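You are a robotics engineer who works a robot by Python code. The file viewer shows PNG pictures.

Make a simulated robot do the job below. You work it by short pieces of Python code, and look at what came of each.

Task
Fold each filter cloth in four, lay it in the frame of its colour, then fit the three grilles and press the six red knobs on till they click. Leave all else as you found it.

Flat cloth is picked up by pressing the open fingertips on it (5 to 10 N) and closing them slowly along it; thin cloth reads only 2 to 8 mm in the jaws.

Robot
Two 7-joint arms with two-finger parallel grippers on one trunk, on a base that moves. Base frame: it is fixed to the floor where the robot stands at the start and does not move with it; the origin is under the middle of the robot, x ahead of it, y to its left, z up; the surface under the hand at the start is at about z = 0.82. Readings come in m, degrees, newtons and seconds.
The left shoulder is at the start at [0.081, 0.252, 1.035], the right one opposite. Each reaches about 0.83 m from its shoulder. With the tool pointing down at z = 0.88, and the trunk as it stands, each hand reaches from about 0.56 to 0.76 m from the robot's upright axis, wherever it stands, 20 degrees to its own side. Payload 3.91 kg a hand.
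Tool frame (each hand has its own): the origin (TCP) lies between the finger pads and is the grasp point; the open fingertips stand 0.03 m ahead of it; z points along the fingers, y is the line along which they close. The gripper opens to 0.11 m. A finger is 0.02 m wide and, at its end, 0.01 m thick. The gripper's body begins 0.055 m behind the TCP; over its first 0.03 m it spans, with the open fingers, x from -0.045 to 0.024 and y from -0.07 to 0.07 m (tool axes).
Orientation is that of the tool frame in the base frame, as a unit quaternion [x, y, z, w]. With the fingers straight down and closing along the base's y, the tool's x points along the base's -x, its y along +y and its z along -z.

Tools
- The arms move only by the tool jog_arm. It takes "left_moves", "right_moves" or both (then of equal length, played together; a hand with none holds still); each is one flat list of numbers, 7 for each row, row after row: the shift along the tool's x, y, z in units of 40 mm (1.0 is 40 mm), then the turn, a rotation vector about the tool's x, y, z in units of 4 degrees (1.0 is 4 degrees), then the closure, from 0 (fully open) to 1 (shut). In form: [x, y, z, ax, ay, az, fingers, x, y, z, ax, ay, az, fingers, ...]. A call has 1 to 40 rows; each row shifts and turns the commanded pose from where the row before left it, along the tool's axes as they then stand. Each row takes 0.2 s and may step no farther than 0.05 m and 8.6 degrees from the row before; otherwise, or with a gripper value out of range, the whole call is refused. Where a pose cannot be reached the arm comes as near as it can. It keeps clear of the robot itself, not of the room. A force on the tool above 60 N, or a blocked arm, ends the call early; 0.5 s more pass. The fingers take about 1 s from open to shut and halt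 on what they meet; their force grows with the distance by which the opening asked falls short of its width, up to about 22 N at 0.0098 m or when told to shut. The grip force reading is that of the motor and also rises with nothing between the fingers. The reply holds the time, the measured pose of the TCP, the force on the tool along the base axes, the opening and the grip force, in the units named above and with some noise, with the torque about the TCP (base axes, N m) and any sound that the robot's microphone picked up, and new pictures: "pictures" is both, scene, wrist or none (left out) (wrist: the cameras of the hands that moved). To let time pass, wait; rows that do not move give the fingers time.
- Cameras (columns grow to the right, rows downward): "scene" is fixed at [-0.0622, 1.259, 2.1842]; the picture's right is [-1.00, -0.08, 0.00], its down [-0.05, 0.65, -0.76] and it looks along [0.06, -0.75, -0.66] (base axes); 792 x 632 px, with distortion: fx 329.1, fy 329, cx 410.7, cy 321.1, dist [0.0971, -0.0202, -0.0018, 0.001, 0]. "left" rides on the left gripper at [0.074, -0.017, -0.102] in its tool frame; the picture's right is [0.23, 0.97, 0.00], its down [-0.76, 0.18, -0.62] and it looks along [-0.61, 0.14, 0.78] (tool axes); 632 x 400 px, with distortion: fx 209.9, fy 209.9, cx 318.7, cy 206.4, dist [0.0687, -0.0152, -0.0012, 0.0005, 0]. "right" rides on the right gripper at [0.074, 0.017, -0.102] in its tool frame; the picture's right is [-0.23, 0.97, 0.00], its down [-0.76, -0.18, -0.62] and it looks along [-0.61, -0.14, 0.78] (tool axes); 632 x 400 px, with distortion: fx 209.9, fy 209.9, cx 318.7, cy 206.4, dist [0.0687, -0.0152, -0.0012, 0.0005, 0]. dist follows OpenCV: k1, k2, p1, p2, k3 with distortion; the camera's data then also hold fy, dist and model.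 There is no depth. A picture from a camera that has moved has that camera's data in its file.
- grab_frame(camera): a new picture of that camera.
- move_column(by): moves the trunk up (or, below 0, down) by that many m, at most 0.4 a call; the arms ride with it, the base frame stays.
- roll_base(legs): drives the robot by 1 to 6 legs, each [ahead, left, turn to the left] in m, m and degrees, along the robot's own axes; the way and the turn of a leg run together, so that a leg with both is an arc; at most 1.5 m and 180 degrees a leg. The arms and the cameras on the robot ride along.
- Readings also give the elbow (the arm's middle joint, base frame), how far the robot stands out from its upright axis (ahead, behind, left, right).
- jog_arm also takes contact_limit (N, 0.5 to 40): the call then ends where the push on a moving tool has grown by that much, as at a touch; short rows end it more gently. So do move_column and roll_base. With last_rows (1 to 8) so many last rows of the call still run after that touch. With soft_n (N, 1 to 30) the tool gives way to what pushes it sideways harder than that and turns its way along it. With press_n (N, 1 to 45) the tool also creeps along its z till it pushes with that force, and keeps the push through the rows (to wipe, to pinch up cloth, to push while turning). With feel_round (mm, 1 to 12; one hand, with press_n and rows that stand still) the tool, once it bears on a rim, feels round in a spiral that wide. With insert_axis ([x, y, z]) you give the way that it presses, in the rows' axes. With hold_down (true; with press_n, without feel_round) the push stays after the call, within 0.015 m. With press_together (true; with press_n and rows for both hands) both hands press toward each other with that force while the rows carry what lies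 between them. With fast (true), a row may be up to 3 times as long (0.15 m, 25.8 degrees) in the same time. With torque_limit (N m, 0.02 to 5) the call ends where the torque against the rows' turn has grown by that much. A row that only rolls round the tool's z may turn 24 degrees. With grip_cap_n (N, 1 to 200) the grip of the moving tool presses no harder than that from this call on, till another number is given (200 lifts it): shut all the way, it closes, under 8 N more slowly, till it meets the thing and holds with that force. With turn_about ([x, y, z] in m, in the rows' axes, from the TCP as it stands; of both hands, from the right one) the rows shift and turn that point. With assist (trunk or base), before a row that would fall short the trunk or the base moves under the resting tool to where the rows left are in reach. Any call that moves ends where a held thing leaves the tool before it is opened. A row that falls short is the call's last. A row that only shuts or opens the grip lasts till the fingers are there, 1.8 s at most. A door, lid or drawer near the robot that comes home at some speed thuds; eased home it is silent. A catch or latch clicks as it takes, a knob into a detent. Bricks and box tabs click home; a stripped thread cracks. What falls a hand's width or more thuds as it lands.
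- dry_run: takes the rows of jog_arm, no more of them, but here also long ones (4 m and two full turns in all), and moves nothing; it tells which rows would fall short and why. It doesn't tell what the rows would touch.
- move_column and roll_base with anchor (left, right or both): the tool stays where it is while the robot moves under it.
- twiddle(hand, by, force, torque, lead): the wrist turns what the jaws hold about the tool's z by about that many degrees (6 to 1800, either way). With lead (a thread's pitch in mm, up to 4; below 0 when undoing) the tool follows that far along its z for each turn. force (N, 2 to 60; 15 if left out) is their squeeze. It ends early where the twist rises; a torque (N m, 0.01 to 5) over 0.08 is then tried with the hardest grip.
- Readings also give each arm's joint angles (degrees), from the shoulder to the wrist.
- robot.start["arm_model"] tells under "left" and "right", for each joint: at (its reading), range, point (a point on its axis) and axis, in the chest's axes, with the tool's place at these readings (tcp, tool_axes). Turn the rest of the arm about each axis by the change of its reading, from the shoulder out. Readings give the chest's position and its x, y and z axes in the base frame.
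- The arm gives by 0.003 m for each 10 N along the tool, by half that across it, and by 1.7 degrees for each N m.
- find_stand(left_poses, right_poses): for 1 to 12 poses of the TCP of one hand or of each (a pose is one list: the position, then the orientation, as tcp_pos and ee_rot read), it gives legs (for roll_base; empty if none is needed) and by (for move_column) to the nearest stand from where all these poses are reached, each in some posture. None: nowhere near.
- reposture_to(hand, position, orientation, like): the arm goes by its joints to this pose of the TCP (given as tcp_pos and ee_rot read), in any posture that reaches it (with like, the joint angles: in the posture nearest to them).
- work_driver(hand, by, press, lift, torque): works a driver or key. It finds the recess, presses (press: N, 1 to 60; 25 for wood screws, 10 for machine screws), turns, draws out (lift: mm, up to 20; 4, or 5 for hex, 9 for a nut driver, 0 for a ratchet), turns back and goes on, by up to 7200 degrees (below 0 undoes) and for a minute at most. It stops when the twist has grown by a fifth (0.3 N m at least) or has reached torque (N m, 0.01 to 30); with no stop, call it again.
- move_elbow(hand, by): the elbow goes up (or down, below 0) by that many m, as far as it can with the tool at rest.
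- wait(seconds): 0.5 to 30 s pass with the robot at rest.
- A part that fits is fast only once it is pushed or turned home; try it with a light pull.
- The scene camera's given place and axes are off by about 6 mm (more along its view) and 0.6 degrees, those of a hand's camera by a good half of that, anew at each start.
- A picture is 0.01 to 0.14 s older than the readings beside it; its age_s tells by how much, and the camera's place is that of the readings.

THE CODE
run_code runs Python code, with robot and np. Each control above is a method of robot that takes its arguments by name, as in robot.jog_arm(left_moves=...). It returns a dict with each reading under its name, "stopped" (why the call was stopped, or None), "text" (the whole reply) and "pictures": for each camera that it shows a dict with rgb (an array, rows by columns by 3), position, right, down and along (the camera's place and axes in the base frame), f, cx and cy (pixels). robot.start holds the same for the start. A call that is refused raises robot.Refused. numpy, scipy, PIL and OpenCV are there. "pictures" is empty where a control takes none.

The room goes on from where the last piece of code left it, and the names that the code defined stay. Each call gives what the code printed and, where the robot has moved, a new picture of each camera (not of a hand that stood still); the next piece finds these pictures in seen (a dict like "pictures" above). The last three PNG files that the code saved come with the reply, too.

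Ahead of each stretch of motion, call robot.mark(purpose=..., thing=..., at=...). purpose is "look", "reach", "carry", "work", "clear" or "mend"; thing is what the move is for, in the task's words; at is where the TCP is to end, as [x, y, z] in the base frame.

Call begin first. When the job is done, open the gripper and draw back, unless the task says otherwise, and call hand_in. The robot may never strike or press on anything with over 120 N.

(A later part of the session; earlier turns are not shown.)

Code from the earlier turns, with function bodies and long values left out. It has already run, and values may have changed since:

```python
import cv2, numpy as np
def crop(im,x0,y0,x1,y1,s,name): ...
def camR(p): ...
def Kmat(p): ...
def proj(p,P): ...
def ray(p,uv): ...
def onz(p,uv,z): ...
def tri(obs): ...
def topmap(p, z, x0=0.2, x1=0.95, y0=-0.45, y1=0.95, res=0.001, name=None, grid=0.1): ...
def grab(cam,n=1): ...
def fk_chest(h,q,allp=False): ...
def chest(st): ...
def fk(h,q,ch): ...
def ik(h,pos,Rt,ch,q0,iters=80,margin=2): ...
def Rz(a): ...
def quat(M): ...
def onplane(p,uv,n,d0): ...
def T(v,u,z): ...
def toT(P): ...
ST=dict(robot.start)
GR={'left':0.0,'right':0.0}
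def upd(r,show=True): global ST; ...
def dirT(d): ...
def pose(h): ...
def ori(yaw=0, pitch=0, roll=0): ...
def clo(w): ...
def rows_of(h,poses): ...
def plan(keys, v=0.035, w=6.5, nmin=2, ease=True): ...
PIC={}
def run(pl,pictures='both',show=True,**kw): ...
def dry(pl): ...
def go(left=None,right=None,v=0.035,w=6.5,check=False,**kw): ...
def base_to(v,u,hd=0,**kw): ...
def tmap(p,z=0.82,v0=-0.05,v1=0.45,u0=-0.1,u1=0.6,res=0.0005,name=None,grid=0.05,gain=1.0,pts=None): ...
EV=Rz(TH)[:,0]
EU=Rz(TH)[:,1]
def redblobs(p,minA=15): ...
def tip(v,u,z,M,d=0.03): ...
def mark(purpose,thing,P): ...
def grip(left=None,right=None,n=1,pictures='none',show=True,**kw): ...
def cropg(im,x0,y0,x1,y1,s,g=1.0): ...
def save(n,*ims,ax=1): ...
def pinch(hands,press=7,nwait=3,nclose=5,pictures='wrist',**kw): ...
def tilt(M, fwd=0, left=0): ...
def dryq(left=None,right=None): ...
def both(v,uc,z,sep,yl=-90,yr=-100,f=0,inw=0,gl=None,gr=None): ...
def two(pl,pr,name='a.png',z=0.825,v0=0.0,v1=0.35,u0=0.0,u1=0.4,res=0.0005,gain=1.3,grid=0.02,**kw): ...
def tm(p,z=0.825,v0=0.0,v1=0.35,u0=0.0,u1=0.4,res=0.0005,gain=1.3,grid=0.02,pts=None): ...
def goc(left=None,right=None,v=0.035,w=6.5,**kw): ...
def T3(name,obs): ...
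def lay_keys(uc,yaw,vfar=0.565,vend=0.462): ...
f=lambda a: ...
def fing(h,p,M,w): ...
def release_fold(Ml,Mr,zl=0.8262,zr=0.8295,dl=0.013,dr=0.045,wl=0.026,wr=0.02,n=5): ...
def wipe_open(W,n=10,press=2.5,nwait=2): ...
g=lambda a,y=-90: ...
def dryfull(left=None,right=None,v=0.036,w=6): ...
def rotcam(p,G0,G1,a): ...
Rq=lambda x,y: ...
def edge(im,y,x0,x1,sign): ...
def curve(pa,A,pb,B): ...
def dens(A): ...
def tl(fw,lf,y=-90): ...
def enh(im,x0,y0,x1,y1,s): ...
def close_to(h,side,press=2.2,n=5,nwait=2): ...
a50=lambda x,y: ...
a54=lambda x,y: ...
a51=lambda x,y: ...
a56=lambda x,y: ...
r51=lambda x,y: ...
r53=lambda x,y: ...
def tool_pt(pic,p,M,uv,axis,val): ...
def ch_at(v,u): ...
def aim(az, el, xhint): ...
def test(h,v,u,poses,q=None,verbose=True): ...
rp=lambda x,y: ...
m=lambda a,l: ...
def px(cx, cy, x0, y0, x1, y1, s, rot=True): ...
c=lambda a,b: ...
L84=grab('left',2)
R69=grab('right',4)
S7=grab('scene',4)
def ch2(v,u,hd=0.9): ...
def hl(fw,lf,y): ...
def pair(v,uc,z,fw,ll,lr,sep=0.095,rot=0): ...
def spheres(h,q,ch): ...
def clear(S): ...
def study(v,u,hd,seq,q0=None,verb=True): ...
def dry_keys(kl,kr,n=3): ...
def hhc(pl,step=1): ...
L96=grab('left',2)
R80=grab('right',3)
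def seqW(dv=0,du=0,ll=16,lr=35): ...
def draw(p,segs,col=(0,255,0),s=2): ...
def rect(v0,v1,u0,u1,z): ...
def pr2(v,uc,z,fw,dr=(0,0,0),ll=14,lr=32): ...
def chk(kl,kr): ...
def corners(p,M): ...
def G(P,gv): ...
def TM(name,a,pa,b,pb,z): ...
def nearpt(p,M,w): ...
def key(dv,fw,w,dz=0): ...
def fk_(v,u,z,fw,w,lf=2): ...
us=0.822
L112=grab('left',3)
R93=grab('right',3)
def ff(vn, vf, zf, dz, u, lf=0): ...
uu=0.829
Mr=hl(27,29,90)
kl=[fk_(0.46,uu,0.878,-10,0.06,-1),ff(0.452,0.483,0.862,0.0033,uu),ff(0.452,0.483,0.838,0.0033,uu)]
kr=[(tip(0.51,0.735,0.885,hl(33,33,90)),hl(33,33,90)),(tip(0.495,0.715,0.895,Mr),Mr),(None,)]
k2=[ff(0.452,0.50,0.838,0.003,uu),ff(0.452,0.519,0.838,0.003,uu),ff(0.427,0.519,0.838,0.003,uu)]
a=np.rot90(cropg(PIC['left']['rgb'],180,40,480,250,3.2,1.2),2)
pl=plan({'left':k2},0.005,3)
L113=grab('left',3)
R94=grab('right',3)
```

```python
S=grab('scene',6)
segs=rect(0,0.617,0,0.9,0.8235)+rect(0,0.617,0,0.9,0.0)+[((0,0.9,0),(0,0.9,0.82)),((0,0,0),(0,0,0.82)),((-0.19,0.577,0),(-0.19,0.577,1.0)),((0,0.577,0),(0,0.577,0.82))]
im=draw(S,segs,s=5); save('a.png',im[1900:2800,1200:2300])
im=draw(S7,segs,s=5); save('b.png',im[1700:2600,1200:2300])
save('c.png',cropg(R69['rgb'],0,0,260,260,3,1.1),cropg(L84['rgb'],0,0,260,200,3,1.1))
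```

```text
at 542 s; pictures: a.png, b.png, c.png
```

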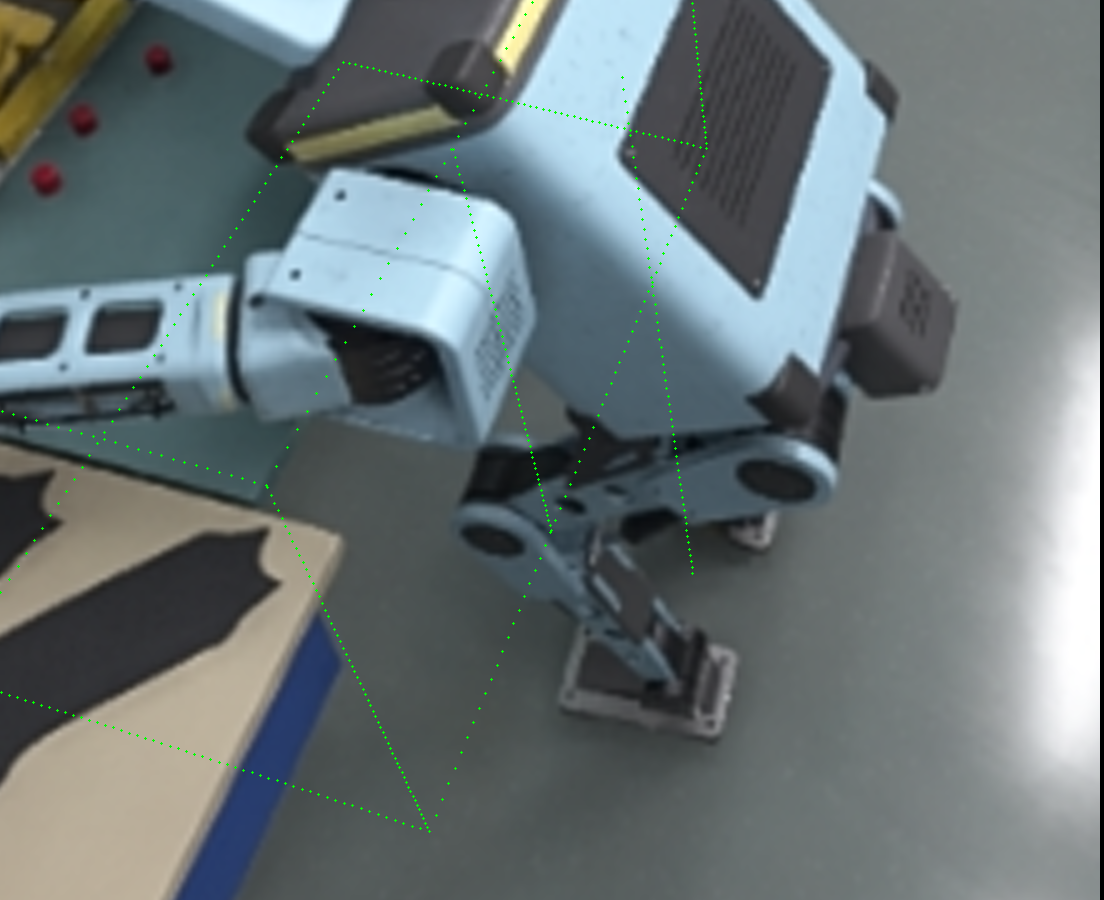

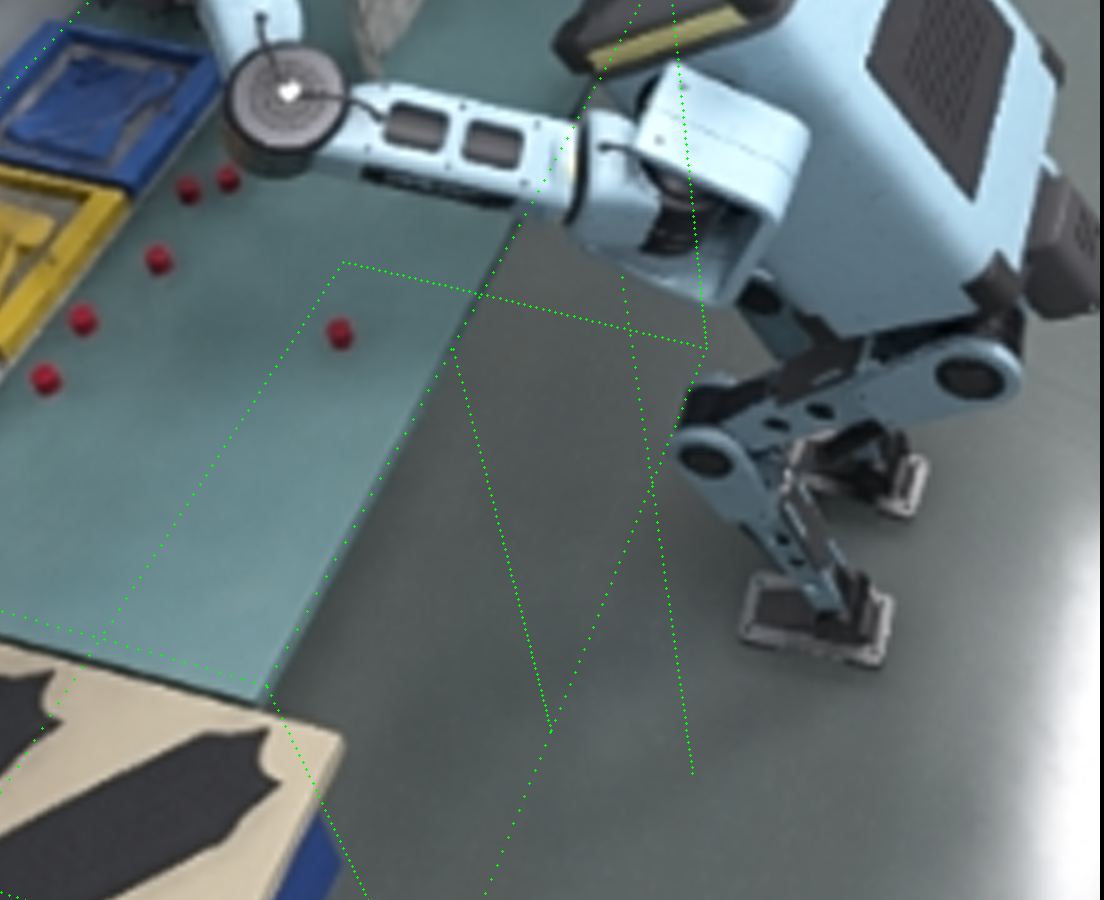

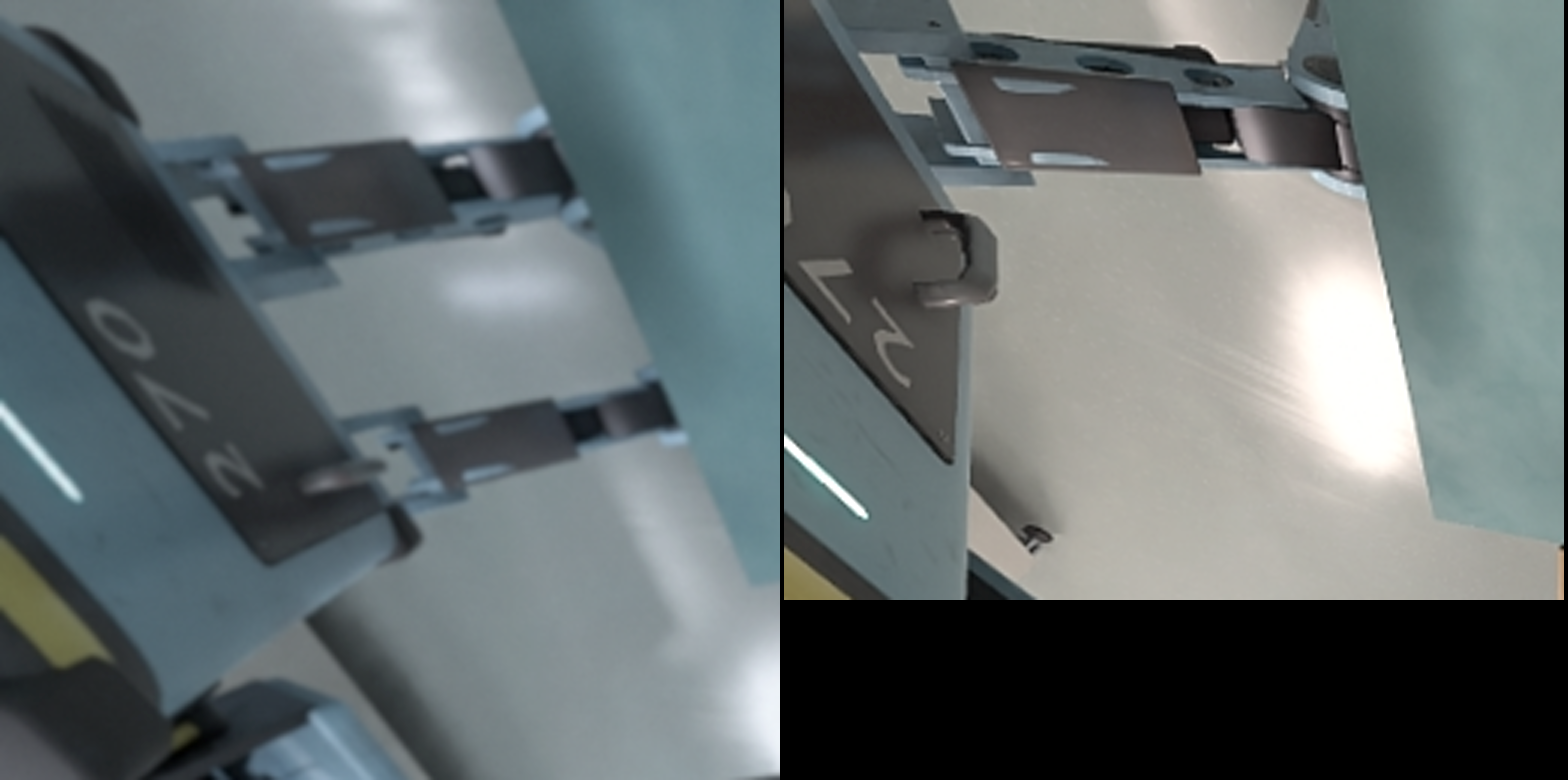

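```python
T3('ring front',[(R69,(127,156)),(L84,(69,86))])
T3('plate corner low right',[(R69,(129,170)),(L84,(55.5,153.5))])
T3('plate corner up right',[(R69,(89,188)),(L84,(55.5,153.5))])
T3('knee L',[(R69,(172,58)),(L84,(168,45))])
T3('light bar end',[(R69,(25,166)),(L84,(27,172))])
```

```text
ring front [-0.2378  0.1277  0.7959] [[np.float64(-3.4), np.float64(0.7)], [np.float64(4.5), np.float64(-0.2)]]
plate corner low right [-0.1324  0.1179  0.9445] [[np.float64(-26.6), np.float64(2.5)], [np.float64(30.0), np.float64(-1.7)]]
plate corner up right [-0.1797  0.0995  0.9405] [[np.float64(-2.9), np.float64(0.7)], [np.float64(3.0), np.float64(-0.6)]]
knee L [-0.0266  0.2542  0.8265] [[np.float64(-2.2), np.float64(0.3)], [np.float64(2.7), np.float64(0.2)]]
light bar end [-0.1255  0.1475  1.0208] [[np.float64(-3.5), np.float64(0.6)], [np.float64(3.1), np.float64(-0.9)]]
at 542 s; pictures: none, as the robot has not moved
```

```python
p0,M0=pose('left'); w0=ST['left_opening']; F0=p0+M0@np.array([0,w0/2+0.005,0.03]); print(toT(F0))
M1=Rz(-10)@hl(-4,0,-90); F1=F0-EV*0.006-EU*0.014
P1=F1-M1@np.array([0,w0/2+0.005,0.03])
mark('mend','white filter cloth, square it in the frame',P1)
r=goc(left=[(P1,M1)],v=0.004,w=2.2,press_n=4.0,pictures='none')
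M2=hl(4,0,-100)
r=goc(left=[(P1+[0,0,0.02],M1),(tip(0.475,0.80,0.885,M2),M2,clo(0.03))],v=0.016,pictures='none',show=False)
mark('mend','white filter cloth, step closer for its turned-back corner',pose('left')[0]+EV*0.04)
r=base_to(-0.152,0.577,hd=1.1)
L114=grab('left',3); R95=grab('right',3)
two(L114,R95,name='b.png',z=0.843,v0=0.39,v1=0.59,u0=0.69,u1=0.88,res=0.00025,gain=1.2)
```

```text
[0.5193 0.829  0.8352]
t 543.6 stopped: None
  left vuz [0.4701 0.8229 0.8684] zdir [-0.07  0.01 -1.  ] F [0.7, 0.4, 4.9] open 0.0816 gf 0.0 q [124  23 -86  53  89 -97 -71]
  right vuz [0.4831 0.7008 0.9189] zdir [ 0.4   0.48 -0.78] F [0.4, 0.3, 0.0] open 0.0 gf 17.6 q [ 115   -2  -67   59 -115   67  141]
  | left joints allow a turn about the tool's z of: [100.0, -240.0]
t 546.5 stopped: None
  left vuz [0.5123 0.7997 0.9123] zdir [ 0.06 -0.01 -1.  ] F [-0.3, -0.3, -0.4] open 0.0299 gf 0.0 q [127  25 -83  61  87 -96 -65]
  right vuz [0.5231 0.7006 0.9188] zdir [ 0.4   0.48 -0.78] F [0.6, 0.2, 0.2] open 0.0 gf 16.8 q [ 115   -2  -67   59 -115   67  141]
base [-0.1485  0.5747  0.    ] 1.5
at 546 s; pictures: scene, right, left, b.png
```

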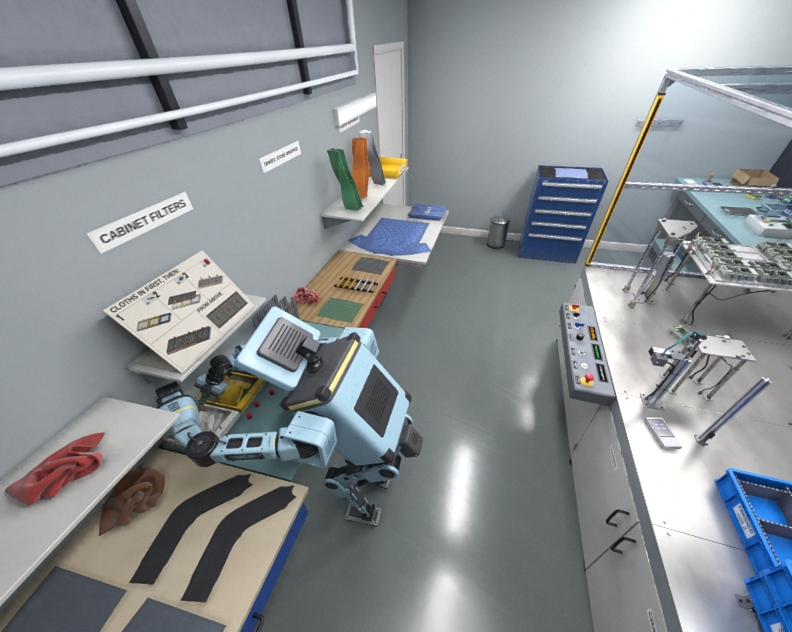

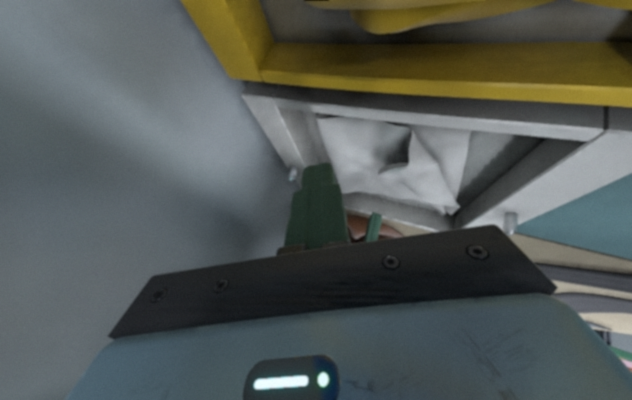

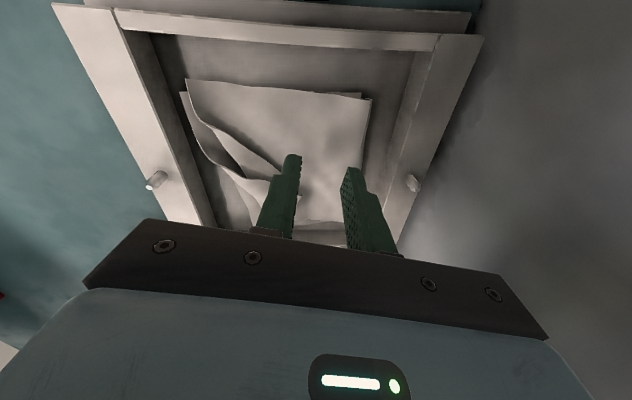

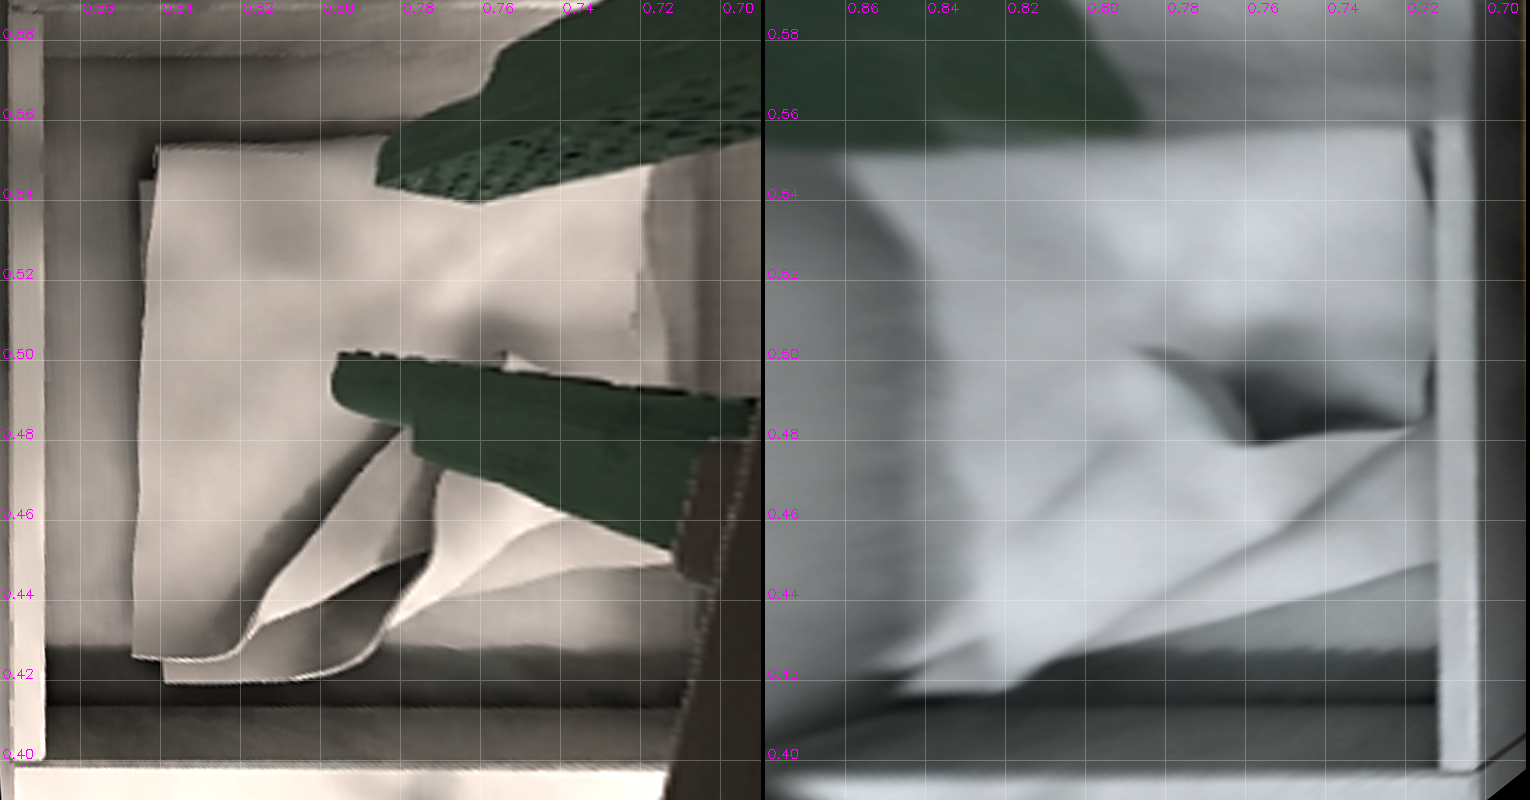

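```python
TM('ear',L114,(0.502,0.753),R95,(0.503,0.788),0.843)
def fd(F,ang,s,zf,dz,lf=0):
    # far fingertip at F(v,u); near fingertip s from it, toward the robot and ang degrees to the right, dz higher
    Mx=Rz(ang)@hl(-np.degrees(np.arcsin(dz/s)),lf,-90)
    return (T(F[0],F[1],zf)-Mx@np.array([0,s/2,0.03]),Mx,clo(s-0.01))
F=(0.5185,0.806)
kl=[fd(F,25,0.03,0.878,0.001),fd(F,42,0.026,0.862,0.0038),fd(F,42,0.026,0.8375,0.0038)]
k2=[fd(F,42,s,0.8375,0.0038) for s in(0.04,0.06,0.085,0.112)]
Mr=hl(30,24,90)
kr=[(tip(0.49,0.64,0.915,Mr),Mr),(tip(0.46,0.58,0.93,Mr),Mr),(None,)]
print(chk(kl+k2,kr+[(None,)]*4),dryfull(left=kl+k2,right=kr+[(None,)]*4,v=0.02))
print(max(corners(k[0],k[1])[:,0].max() for k in kl+k2))
mark('mend','white filter cloth, unroll its right corner',k2[-1][0])
r=goc(left=kl,right=kr,v=[0.025,0.02,0.01],w=6,pictures='wrist')
a=np.rot90(cropg(PIC['left']['rgb'],160,40,460,250,3.2,1.2),2)
save('a.png',a,tm(PIC['left'],z=0.843,v0=0.39,v1=0.59,u0=0.70,u1=0.88,res=0.00025,gain=1.2))
```

```text
ear [0.5013 0.7633 0.8571] [[np.float64(-0.8), np.float64(-0.1)], [np.float64(-0.8), np.float64(-0.1)]]
((-0.013, 'brk0'), (0.055, 'shelf0'), 0.049) (15, 'every row is in reach')
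0.5956541744229757
t 549.6 stopped: None
  left vuz [0.5123 0.7999 0.869 ] zdir [-0.11 -0.1  -0.99] F [-0.1, -0.4, 0.1] open 0.0156 gf 0.1 q [122  21 -81  48  91 -98 -21]
  right vuz [0.4471 0.5677 0.9534] zdir [ 0.45  0.41 -0.79] F [0.5, 0.2, -0.1] open 0.0 gf 17.3 q [ 113   23  -64   99 -116   80  154]
  | left joints allow a turn about the tool's z of: [150.0, -190.0]
  | right joints allow a turn about the tool's z of: [50.0, -330.0]
at 550 s; pictures: scene, right, left, a.png
```

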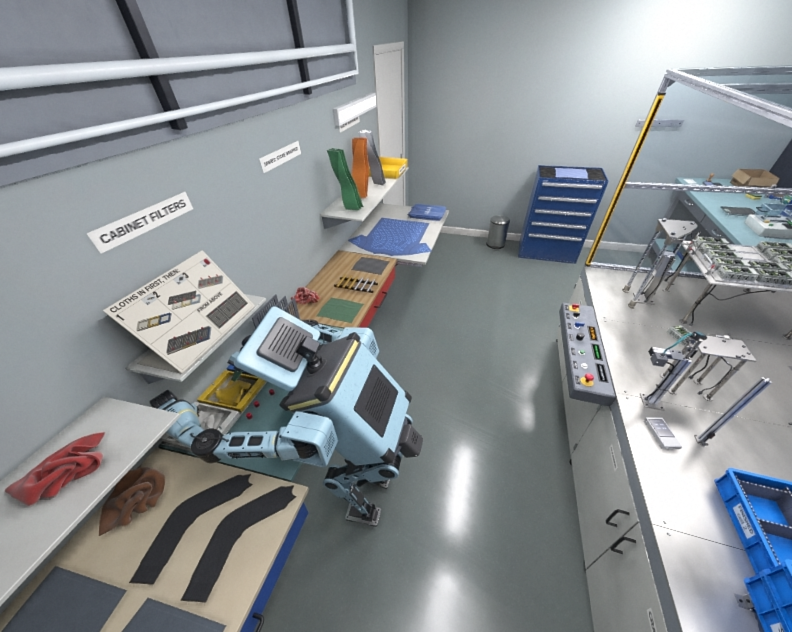

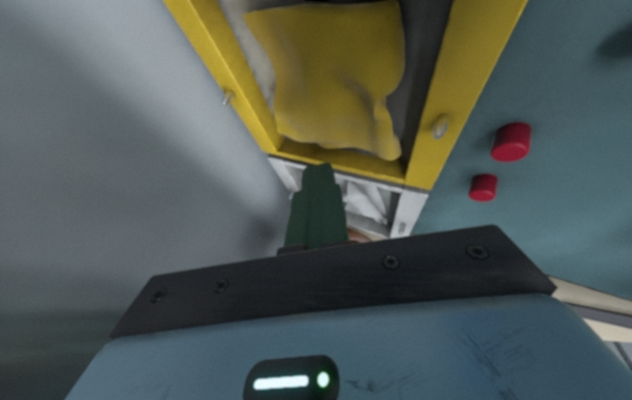

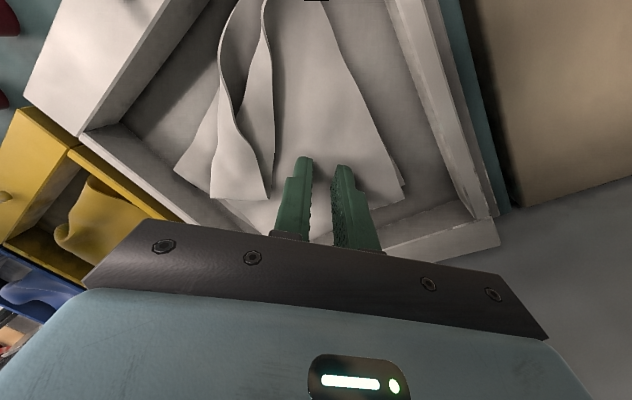

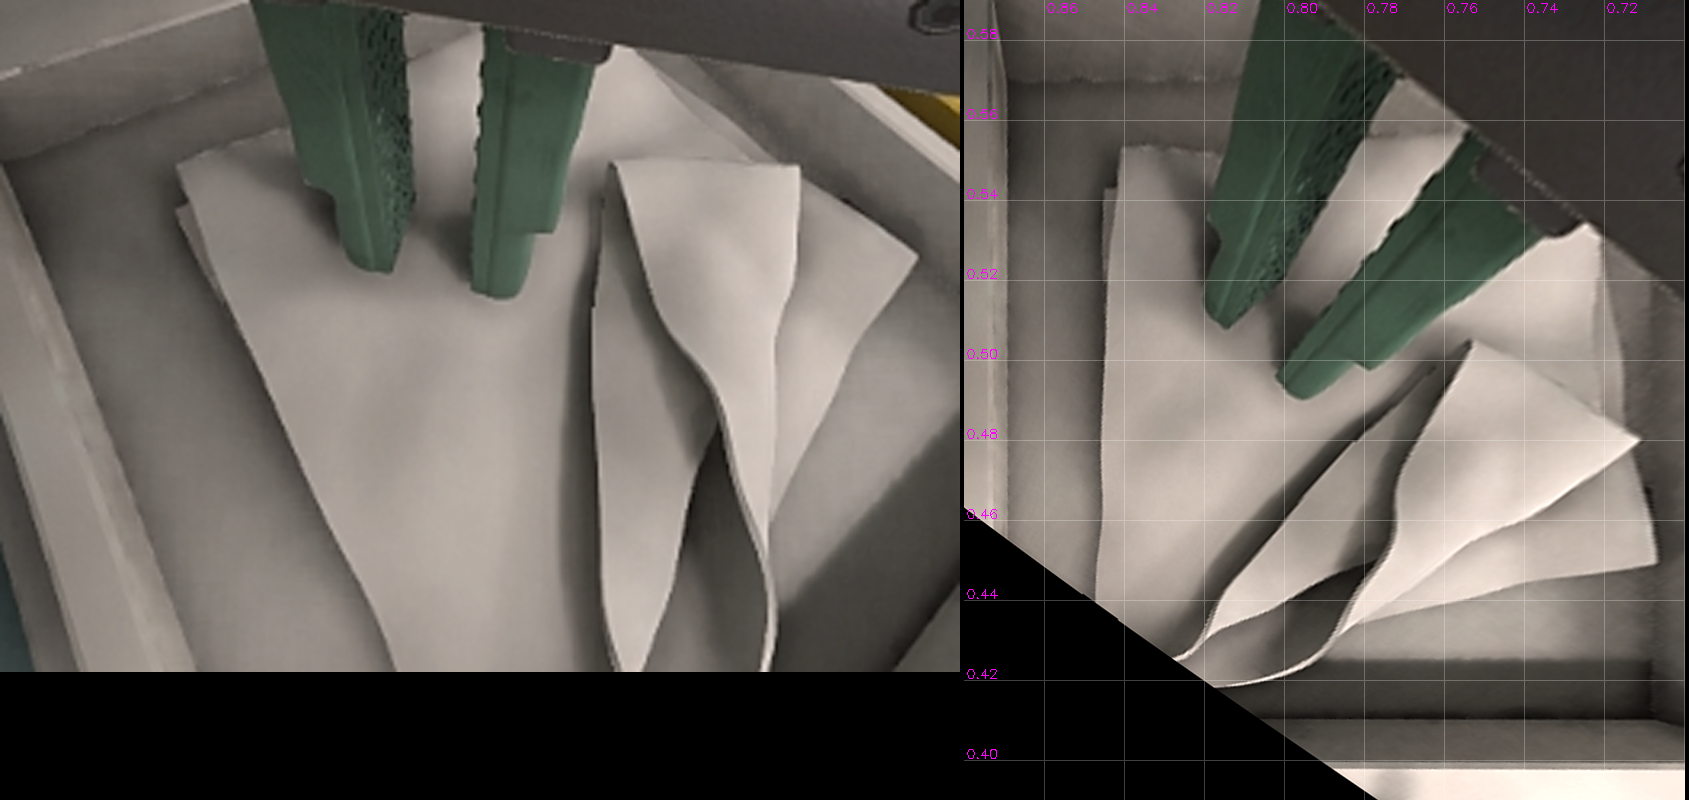

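```python
k2=[fd(F,42,s,0.8375,0.0038) for s in(0.04,0.06,0.085,0.116)]
pl=plan({'left':k2},0.0045,3); pl['left']=[(pose('left')[0],pose('left')[1],GR['left'])]*2+pl['left']
print(len(pl['left']),toT(k2[-1][0]+k2[-1][1]@[0,-0.058,0.03]))
r=run(pl,press_n=5.0)
L115=grab('left',3); R96=grab('right',3)
save('a.png',np.rot90(cropg(L115['rgb'],150,0,490,250,3.2,1.2),2),tm(L115,z=0.843,v0=0.39,v1=0.59,u0=0.69,u1=0.88,res=0.00025,gain=1.2))
```

```text
15 [0.4323 0.7284 0.8413]
t 553.8 stopped: None
  left vuz [0.4766 0.7683 0.8664] zdir [-0.02 -0.02 -1.  ] F [0.1, -0.1, 3.3] open 0.1037 gf 0.0 q [121  26 -82  70  87 -96  -5]
  right vuz [0.4468 0.5677 0.9535] zdir [ 0.45  0.41 -0.79] F [0.5, 0.1, 0.1] open 0.0 gf 17.0 q [ 113   23  -64   99 -116   80  154]
  | left joints allow a turn about the tool's z of: [160.0, -180.0]
at 554 s; pictures: scene, left, a.png
```

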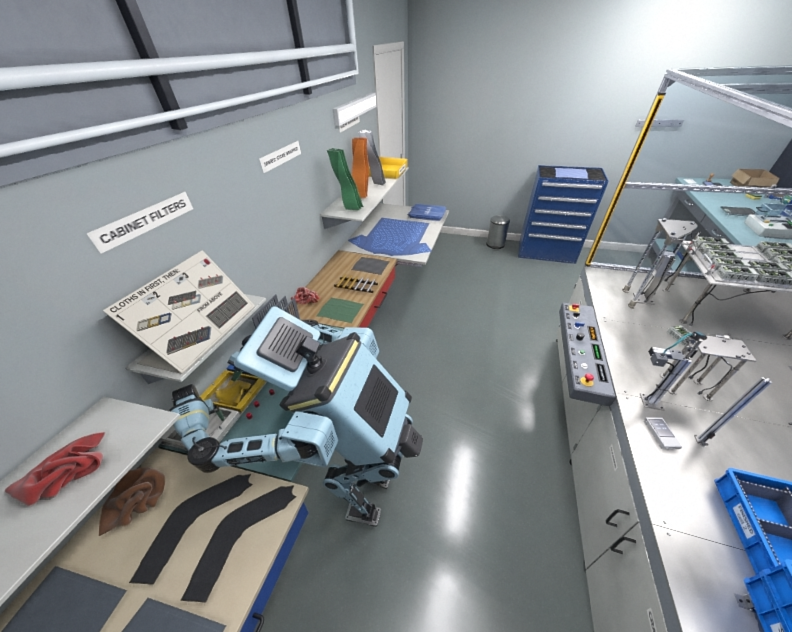

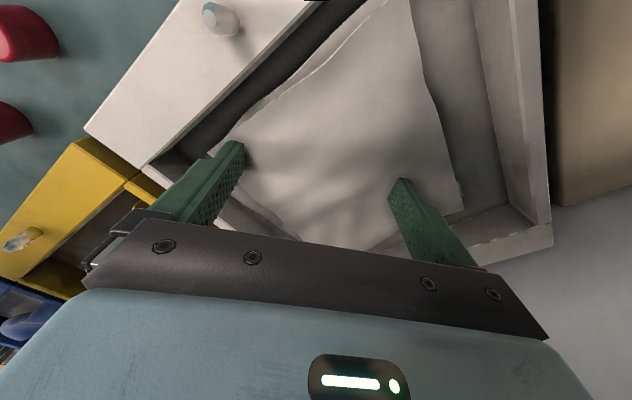

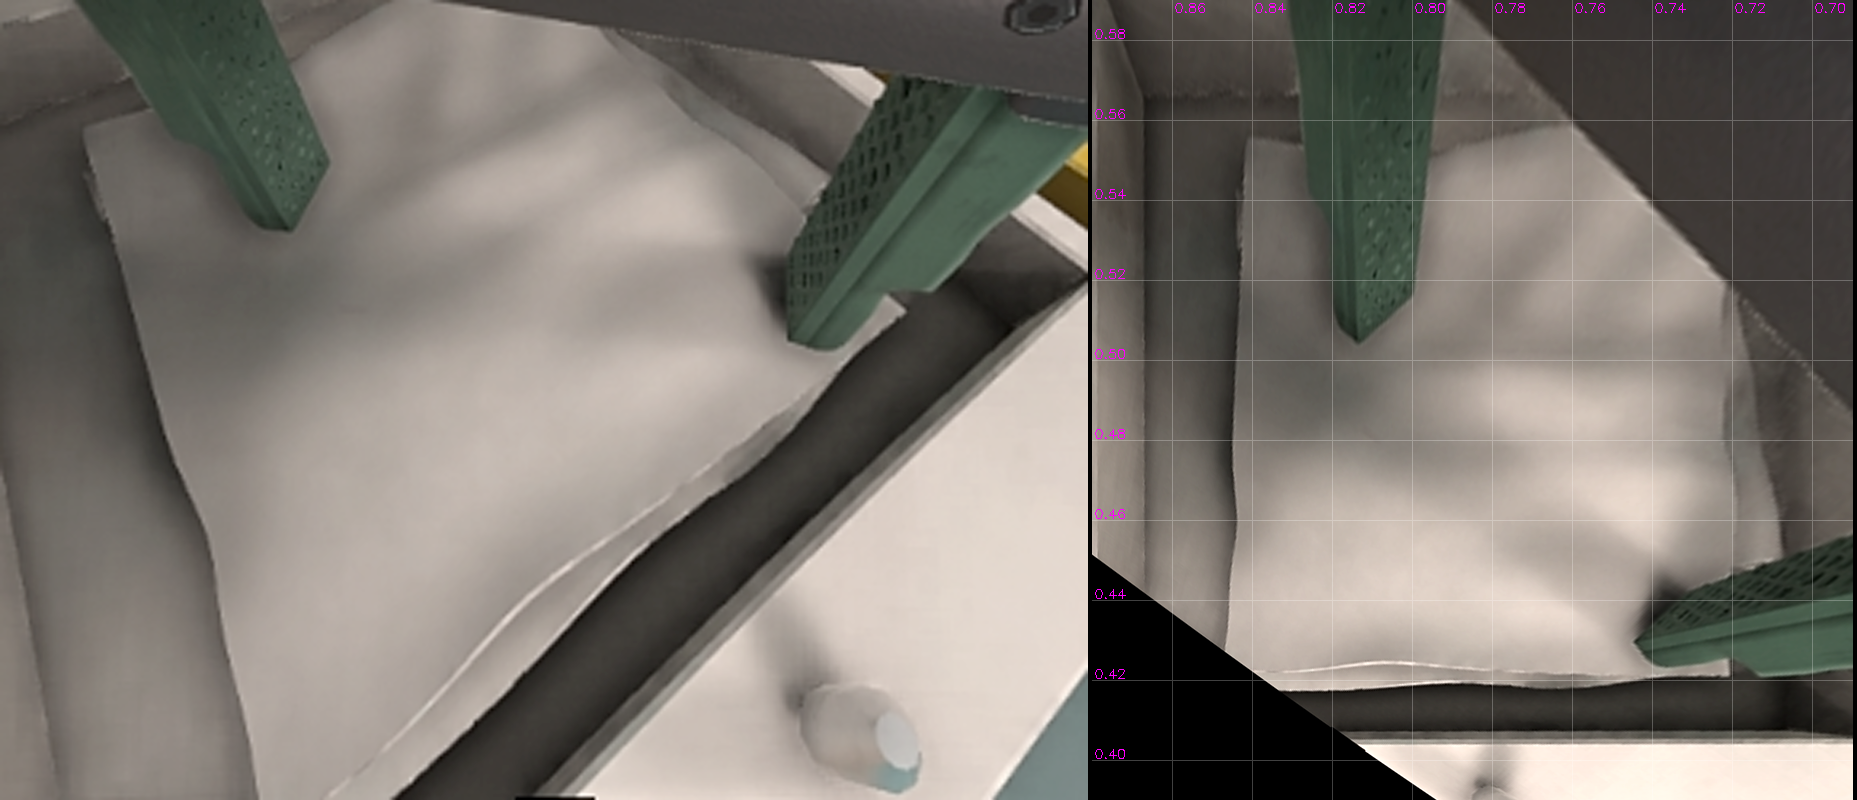

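```python
p0,M0=pose('left')
Ma=hl(8,0,-65); Mb=hl(18,0,-90); Mr=hl(30,10,90)
kl=[(p0+[0,0,0.03],M0,clo(0.10)),(tip(0.47,0.71,0.895,Ma),Ma,clo(0.08)),(tip(0.48,0.565,0.905,Mb),Mb,clo(0.07))]
kr=[(tip(0.455,0.54,0.935,hl(30,22,90)),hl(30,22,90),clo(0.02)),(tip(0.45,0.46,0.935,hl(30,16,90)),hl(30,16,90),clo(0.05)),(tip(0.45,0.39,0.93,Mr),Mr,clo(0.07))]
print(chk(kl,kr),dryfull(left=kl,right=kr))
print(min(corners(k[0],k[1])[:,2].min() for k in kr))
```

```text
((0.016, 'brk0'), (0.037, 'rack12'), 0.105) (11, 'every row is in reach')
0.9654659537910973
at 554 s; pictures: scene
```

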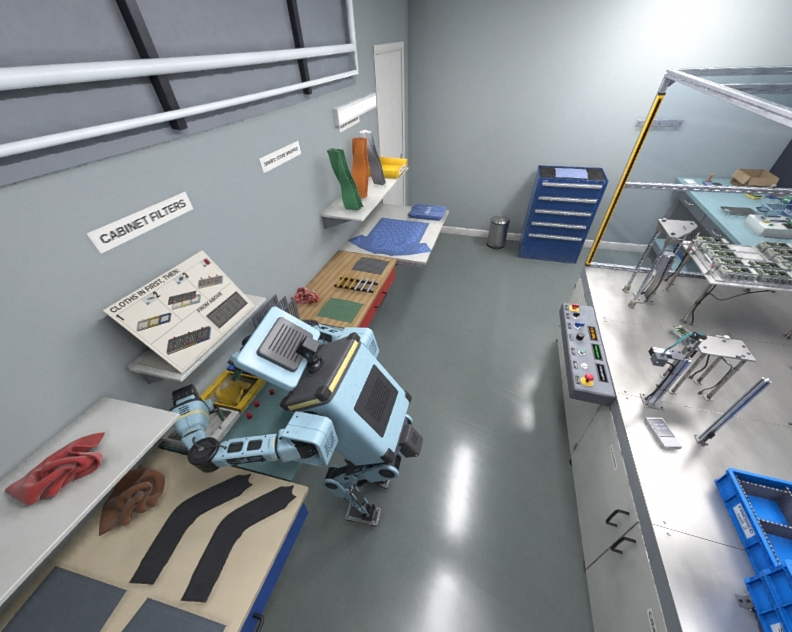

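```python
R97=grab('right',8)
mark('clear','white filter cloth',kl[-1][0])
r=goc(left=kl,right=kr,v=0.03,w=6)
L116=grab('left',6); R98=grab('right',6)
two(L116,R97,name='b.png',z=0.843,v0=0.39,v1=0.59,u0=0.48,u1=0.68,res=0.00025,gain=1.2)
save('a.png',np.rot90(cropg(L116['rgb'],200,20,460,250,4.5,1.1),2))
save('c.png',tm(R98,z=0.843,v0=0.39,v1=0.59,u0=0.28,u1=0.48,res=0.00025,gain=1.4))
```

```text
t 556.8 stopped: None
  left vuz [0.4707 0.5645 0.9312] zdir [ 0.3  -0.01 -0.95] F [-0.1, -0.3, -0.8] open 0.0704 gf 0.2 q [128   4 -83  69  76 -90 -26]
  right vuz [0.4347 0.3849 0.9563] zdir [ 0.5   0.17 -0.85] F [0.1, 0.0, 0.0] open 0.0711 gf 0.1 q [ 114   46  -63  111 -111   88  147]
  | left joints allow a turn about the tool's z of: [140.0, -210.0]
  | right joints allow a turn about the tool's z of: [40.0, -320.0]
at 557 s; pictures: scene, right, left, b.png, a.png, c.png
```

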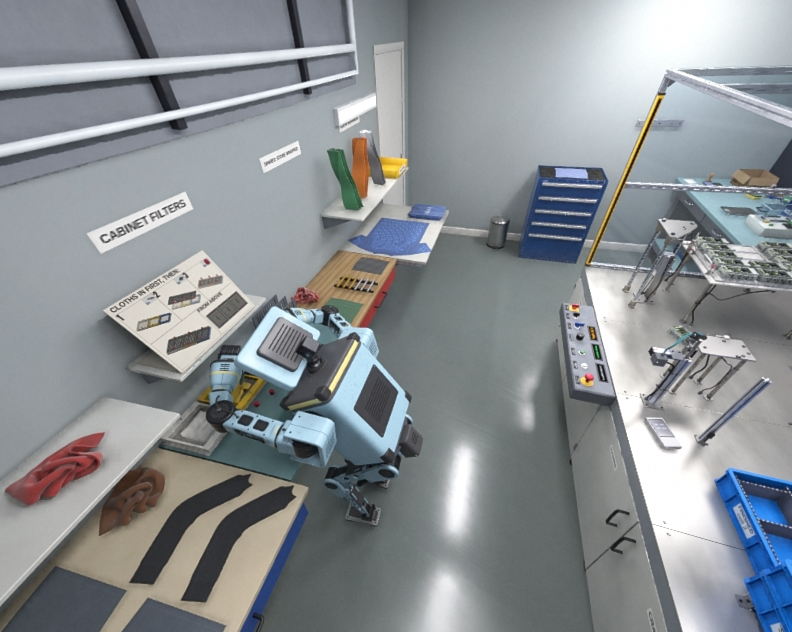

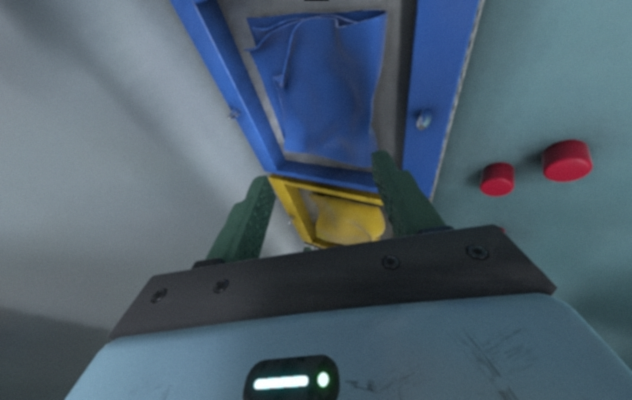

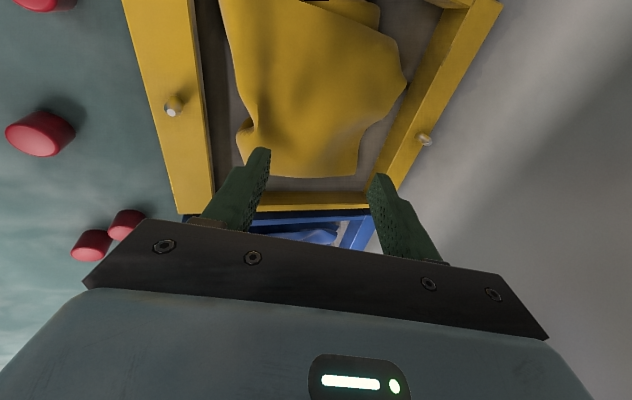

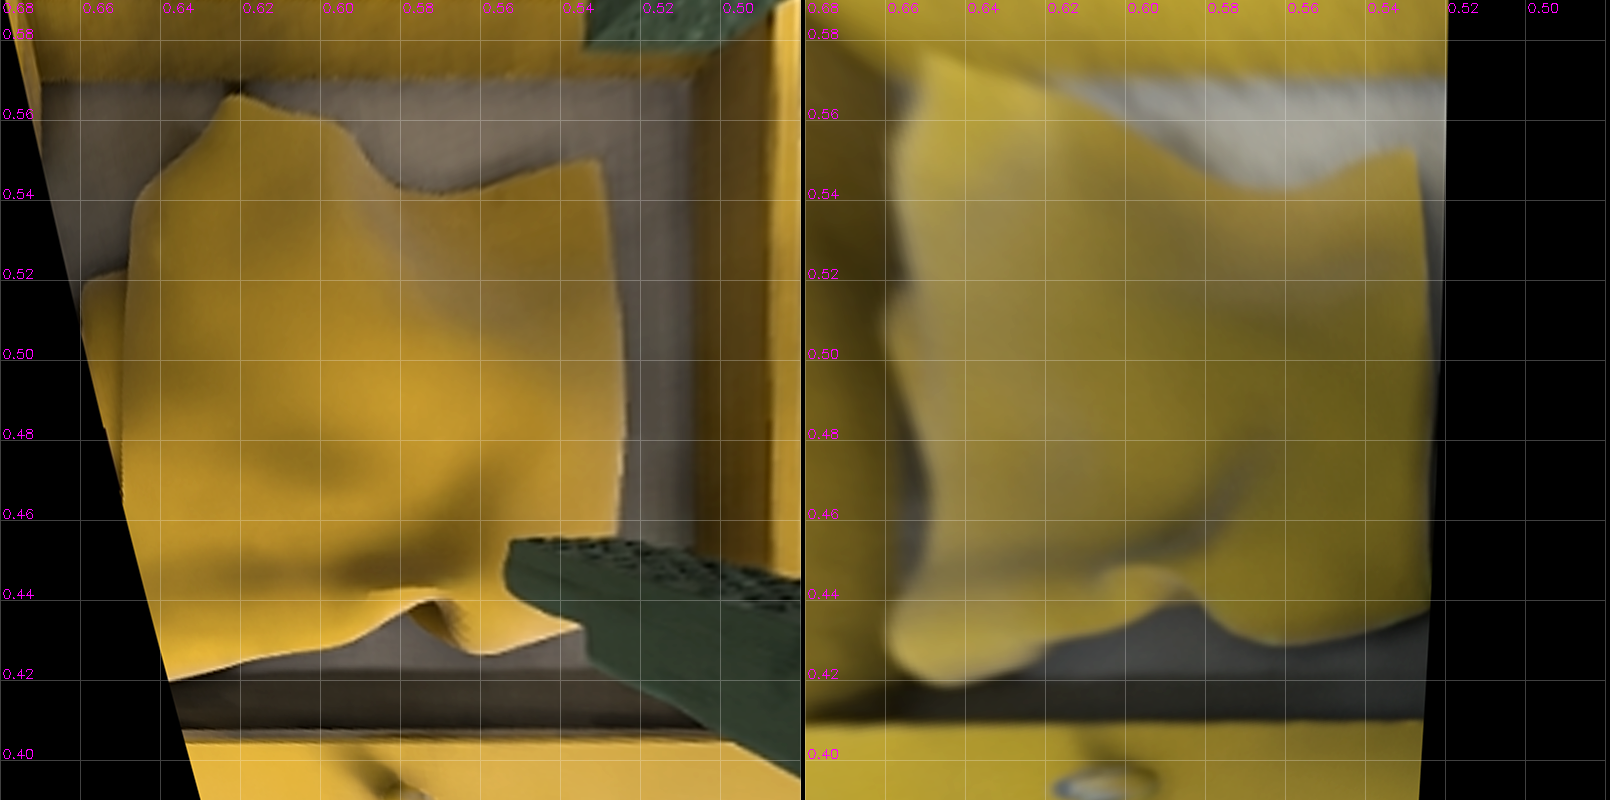

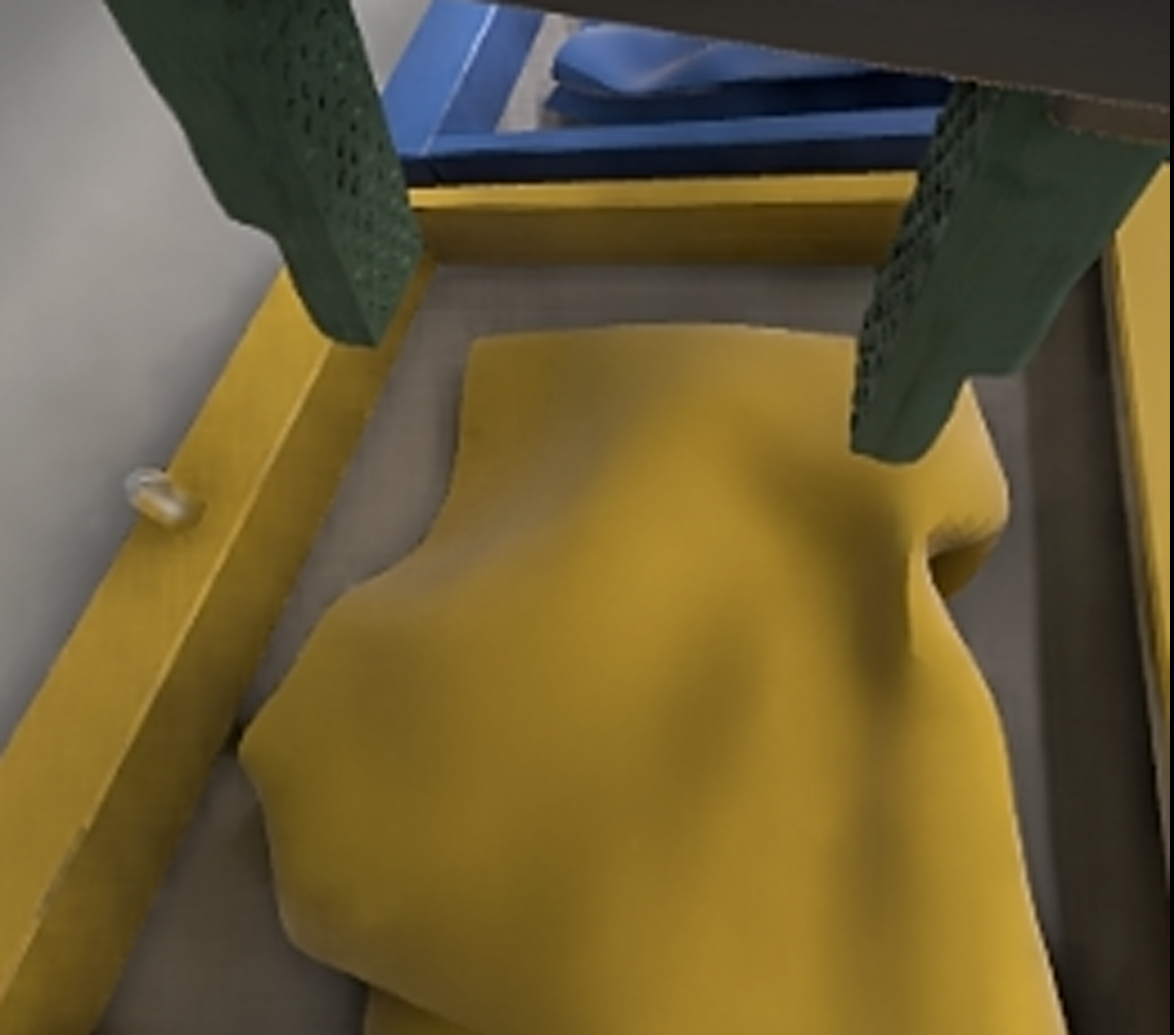

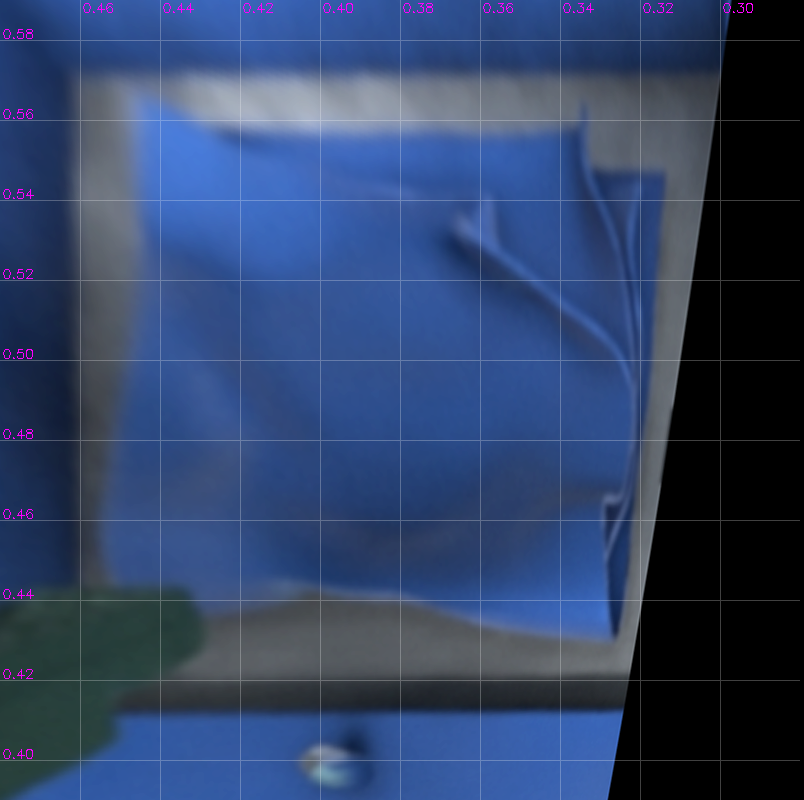

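```python
ims=[]
for n in range(39,46):
    p=globals().get('L%d'%n)
    if p is not None:
        print(n,toT(p['position']).round(3)); ims.append(cropg(p['rgb'],130,0,500,250,1.8,1.1))
row=lambda a: np.concatenate(a,1)
while len(ims)%3: ims.append(np.zeros_like(ims[0]))
save('a.png',*[row(ims[i:i+3]) for i in range(0,len(ims),3)],ax=0)
save('b.png',cropg(L96['rgb'],230,0,360,90,7,1.0),cropg(R80['rgb'],290,10,400,140,6,1.1))
```

```text
39 [0.1   0.214 1.028]
40 [0.076 0.212 1.025]
41 [0.131 0.358 1.113]
42 [0.414 0.657 1.037]
43 [0.393 0.657 0.969]
44 [0.394 0.655 0.964]
45 [0.373 0.648 1.036]
at 557 s; pictures: a.png, b.png
```

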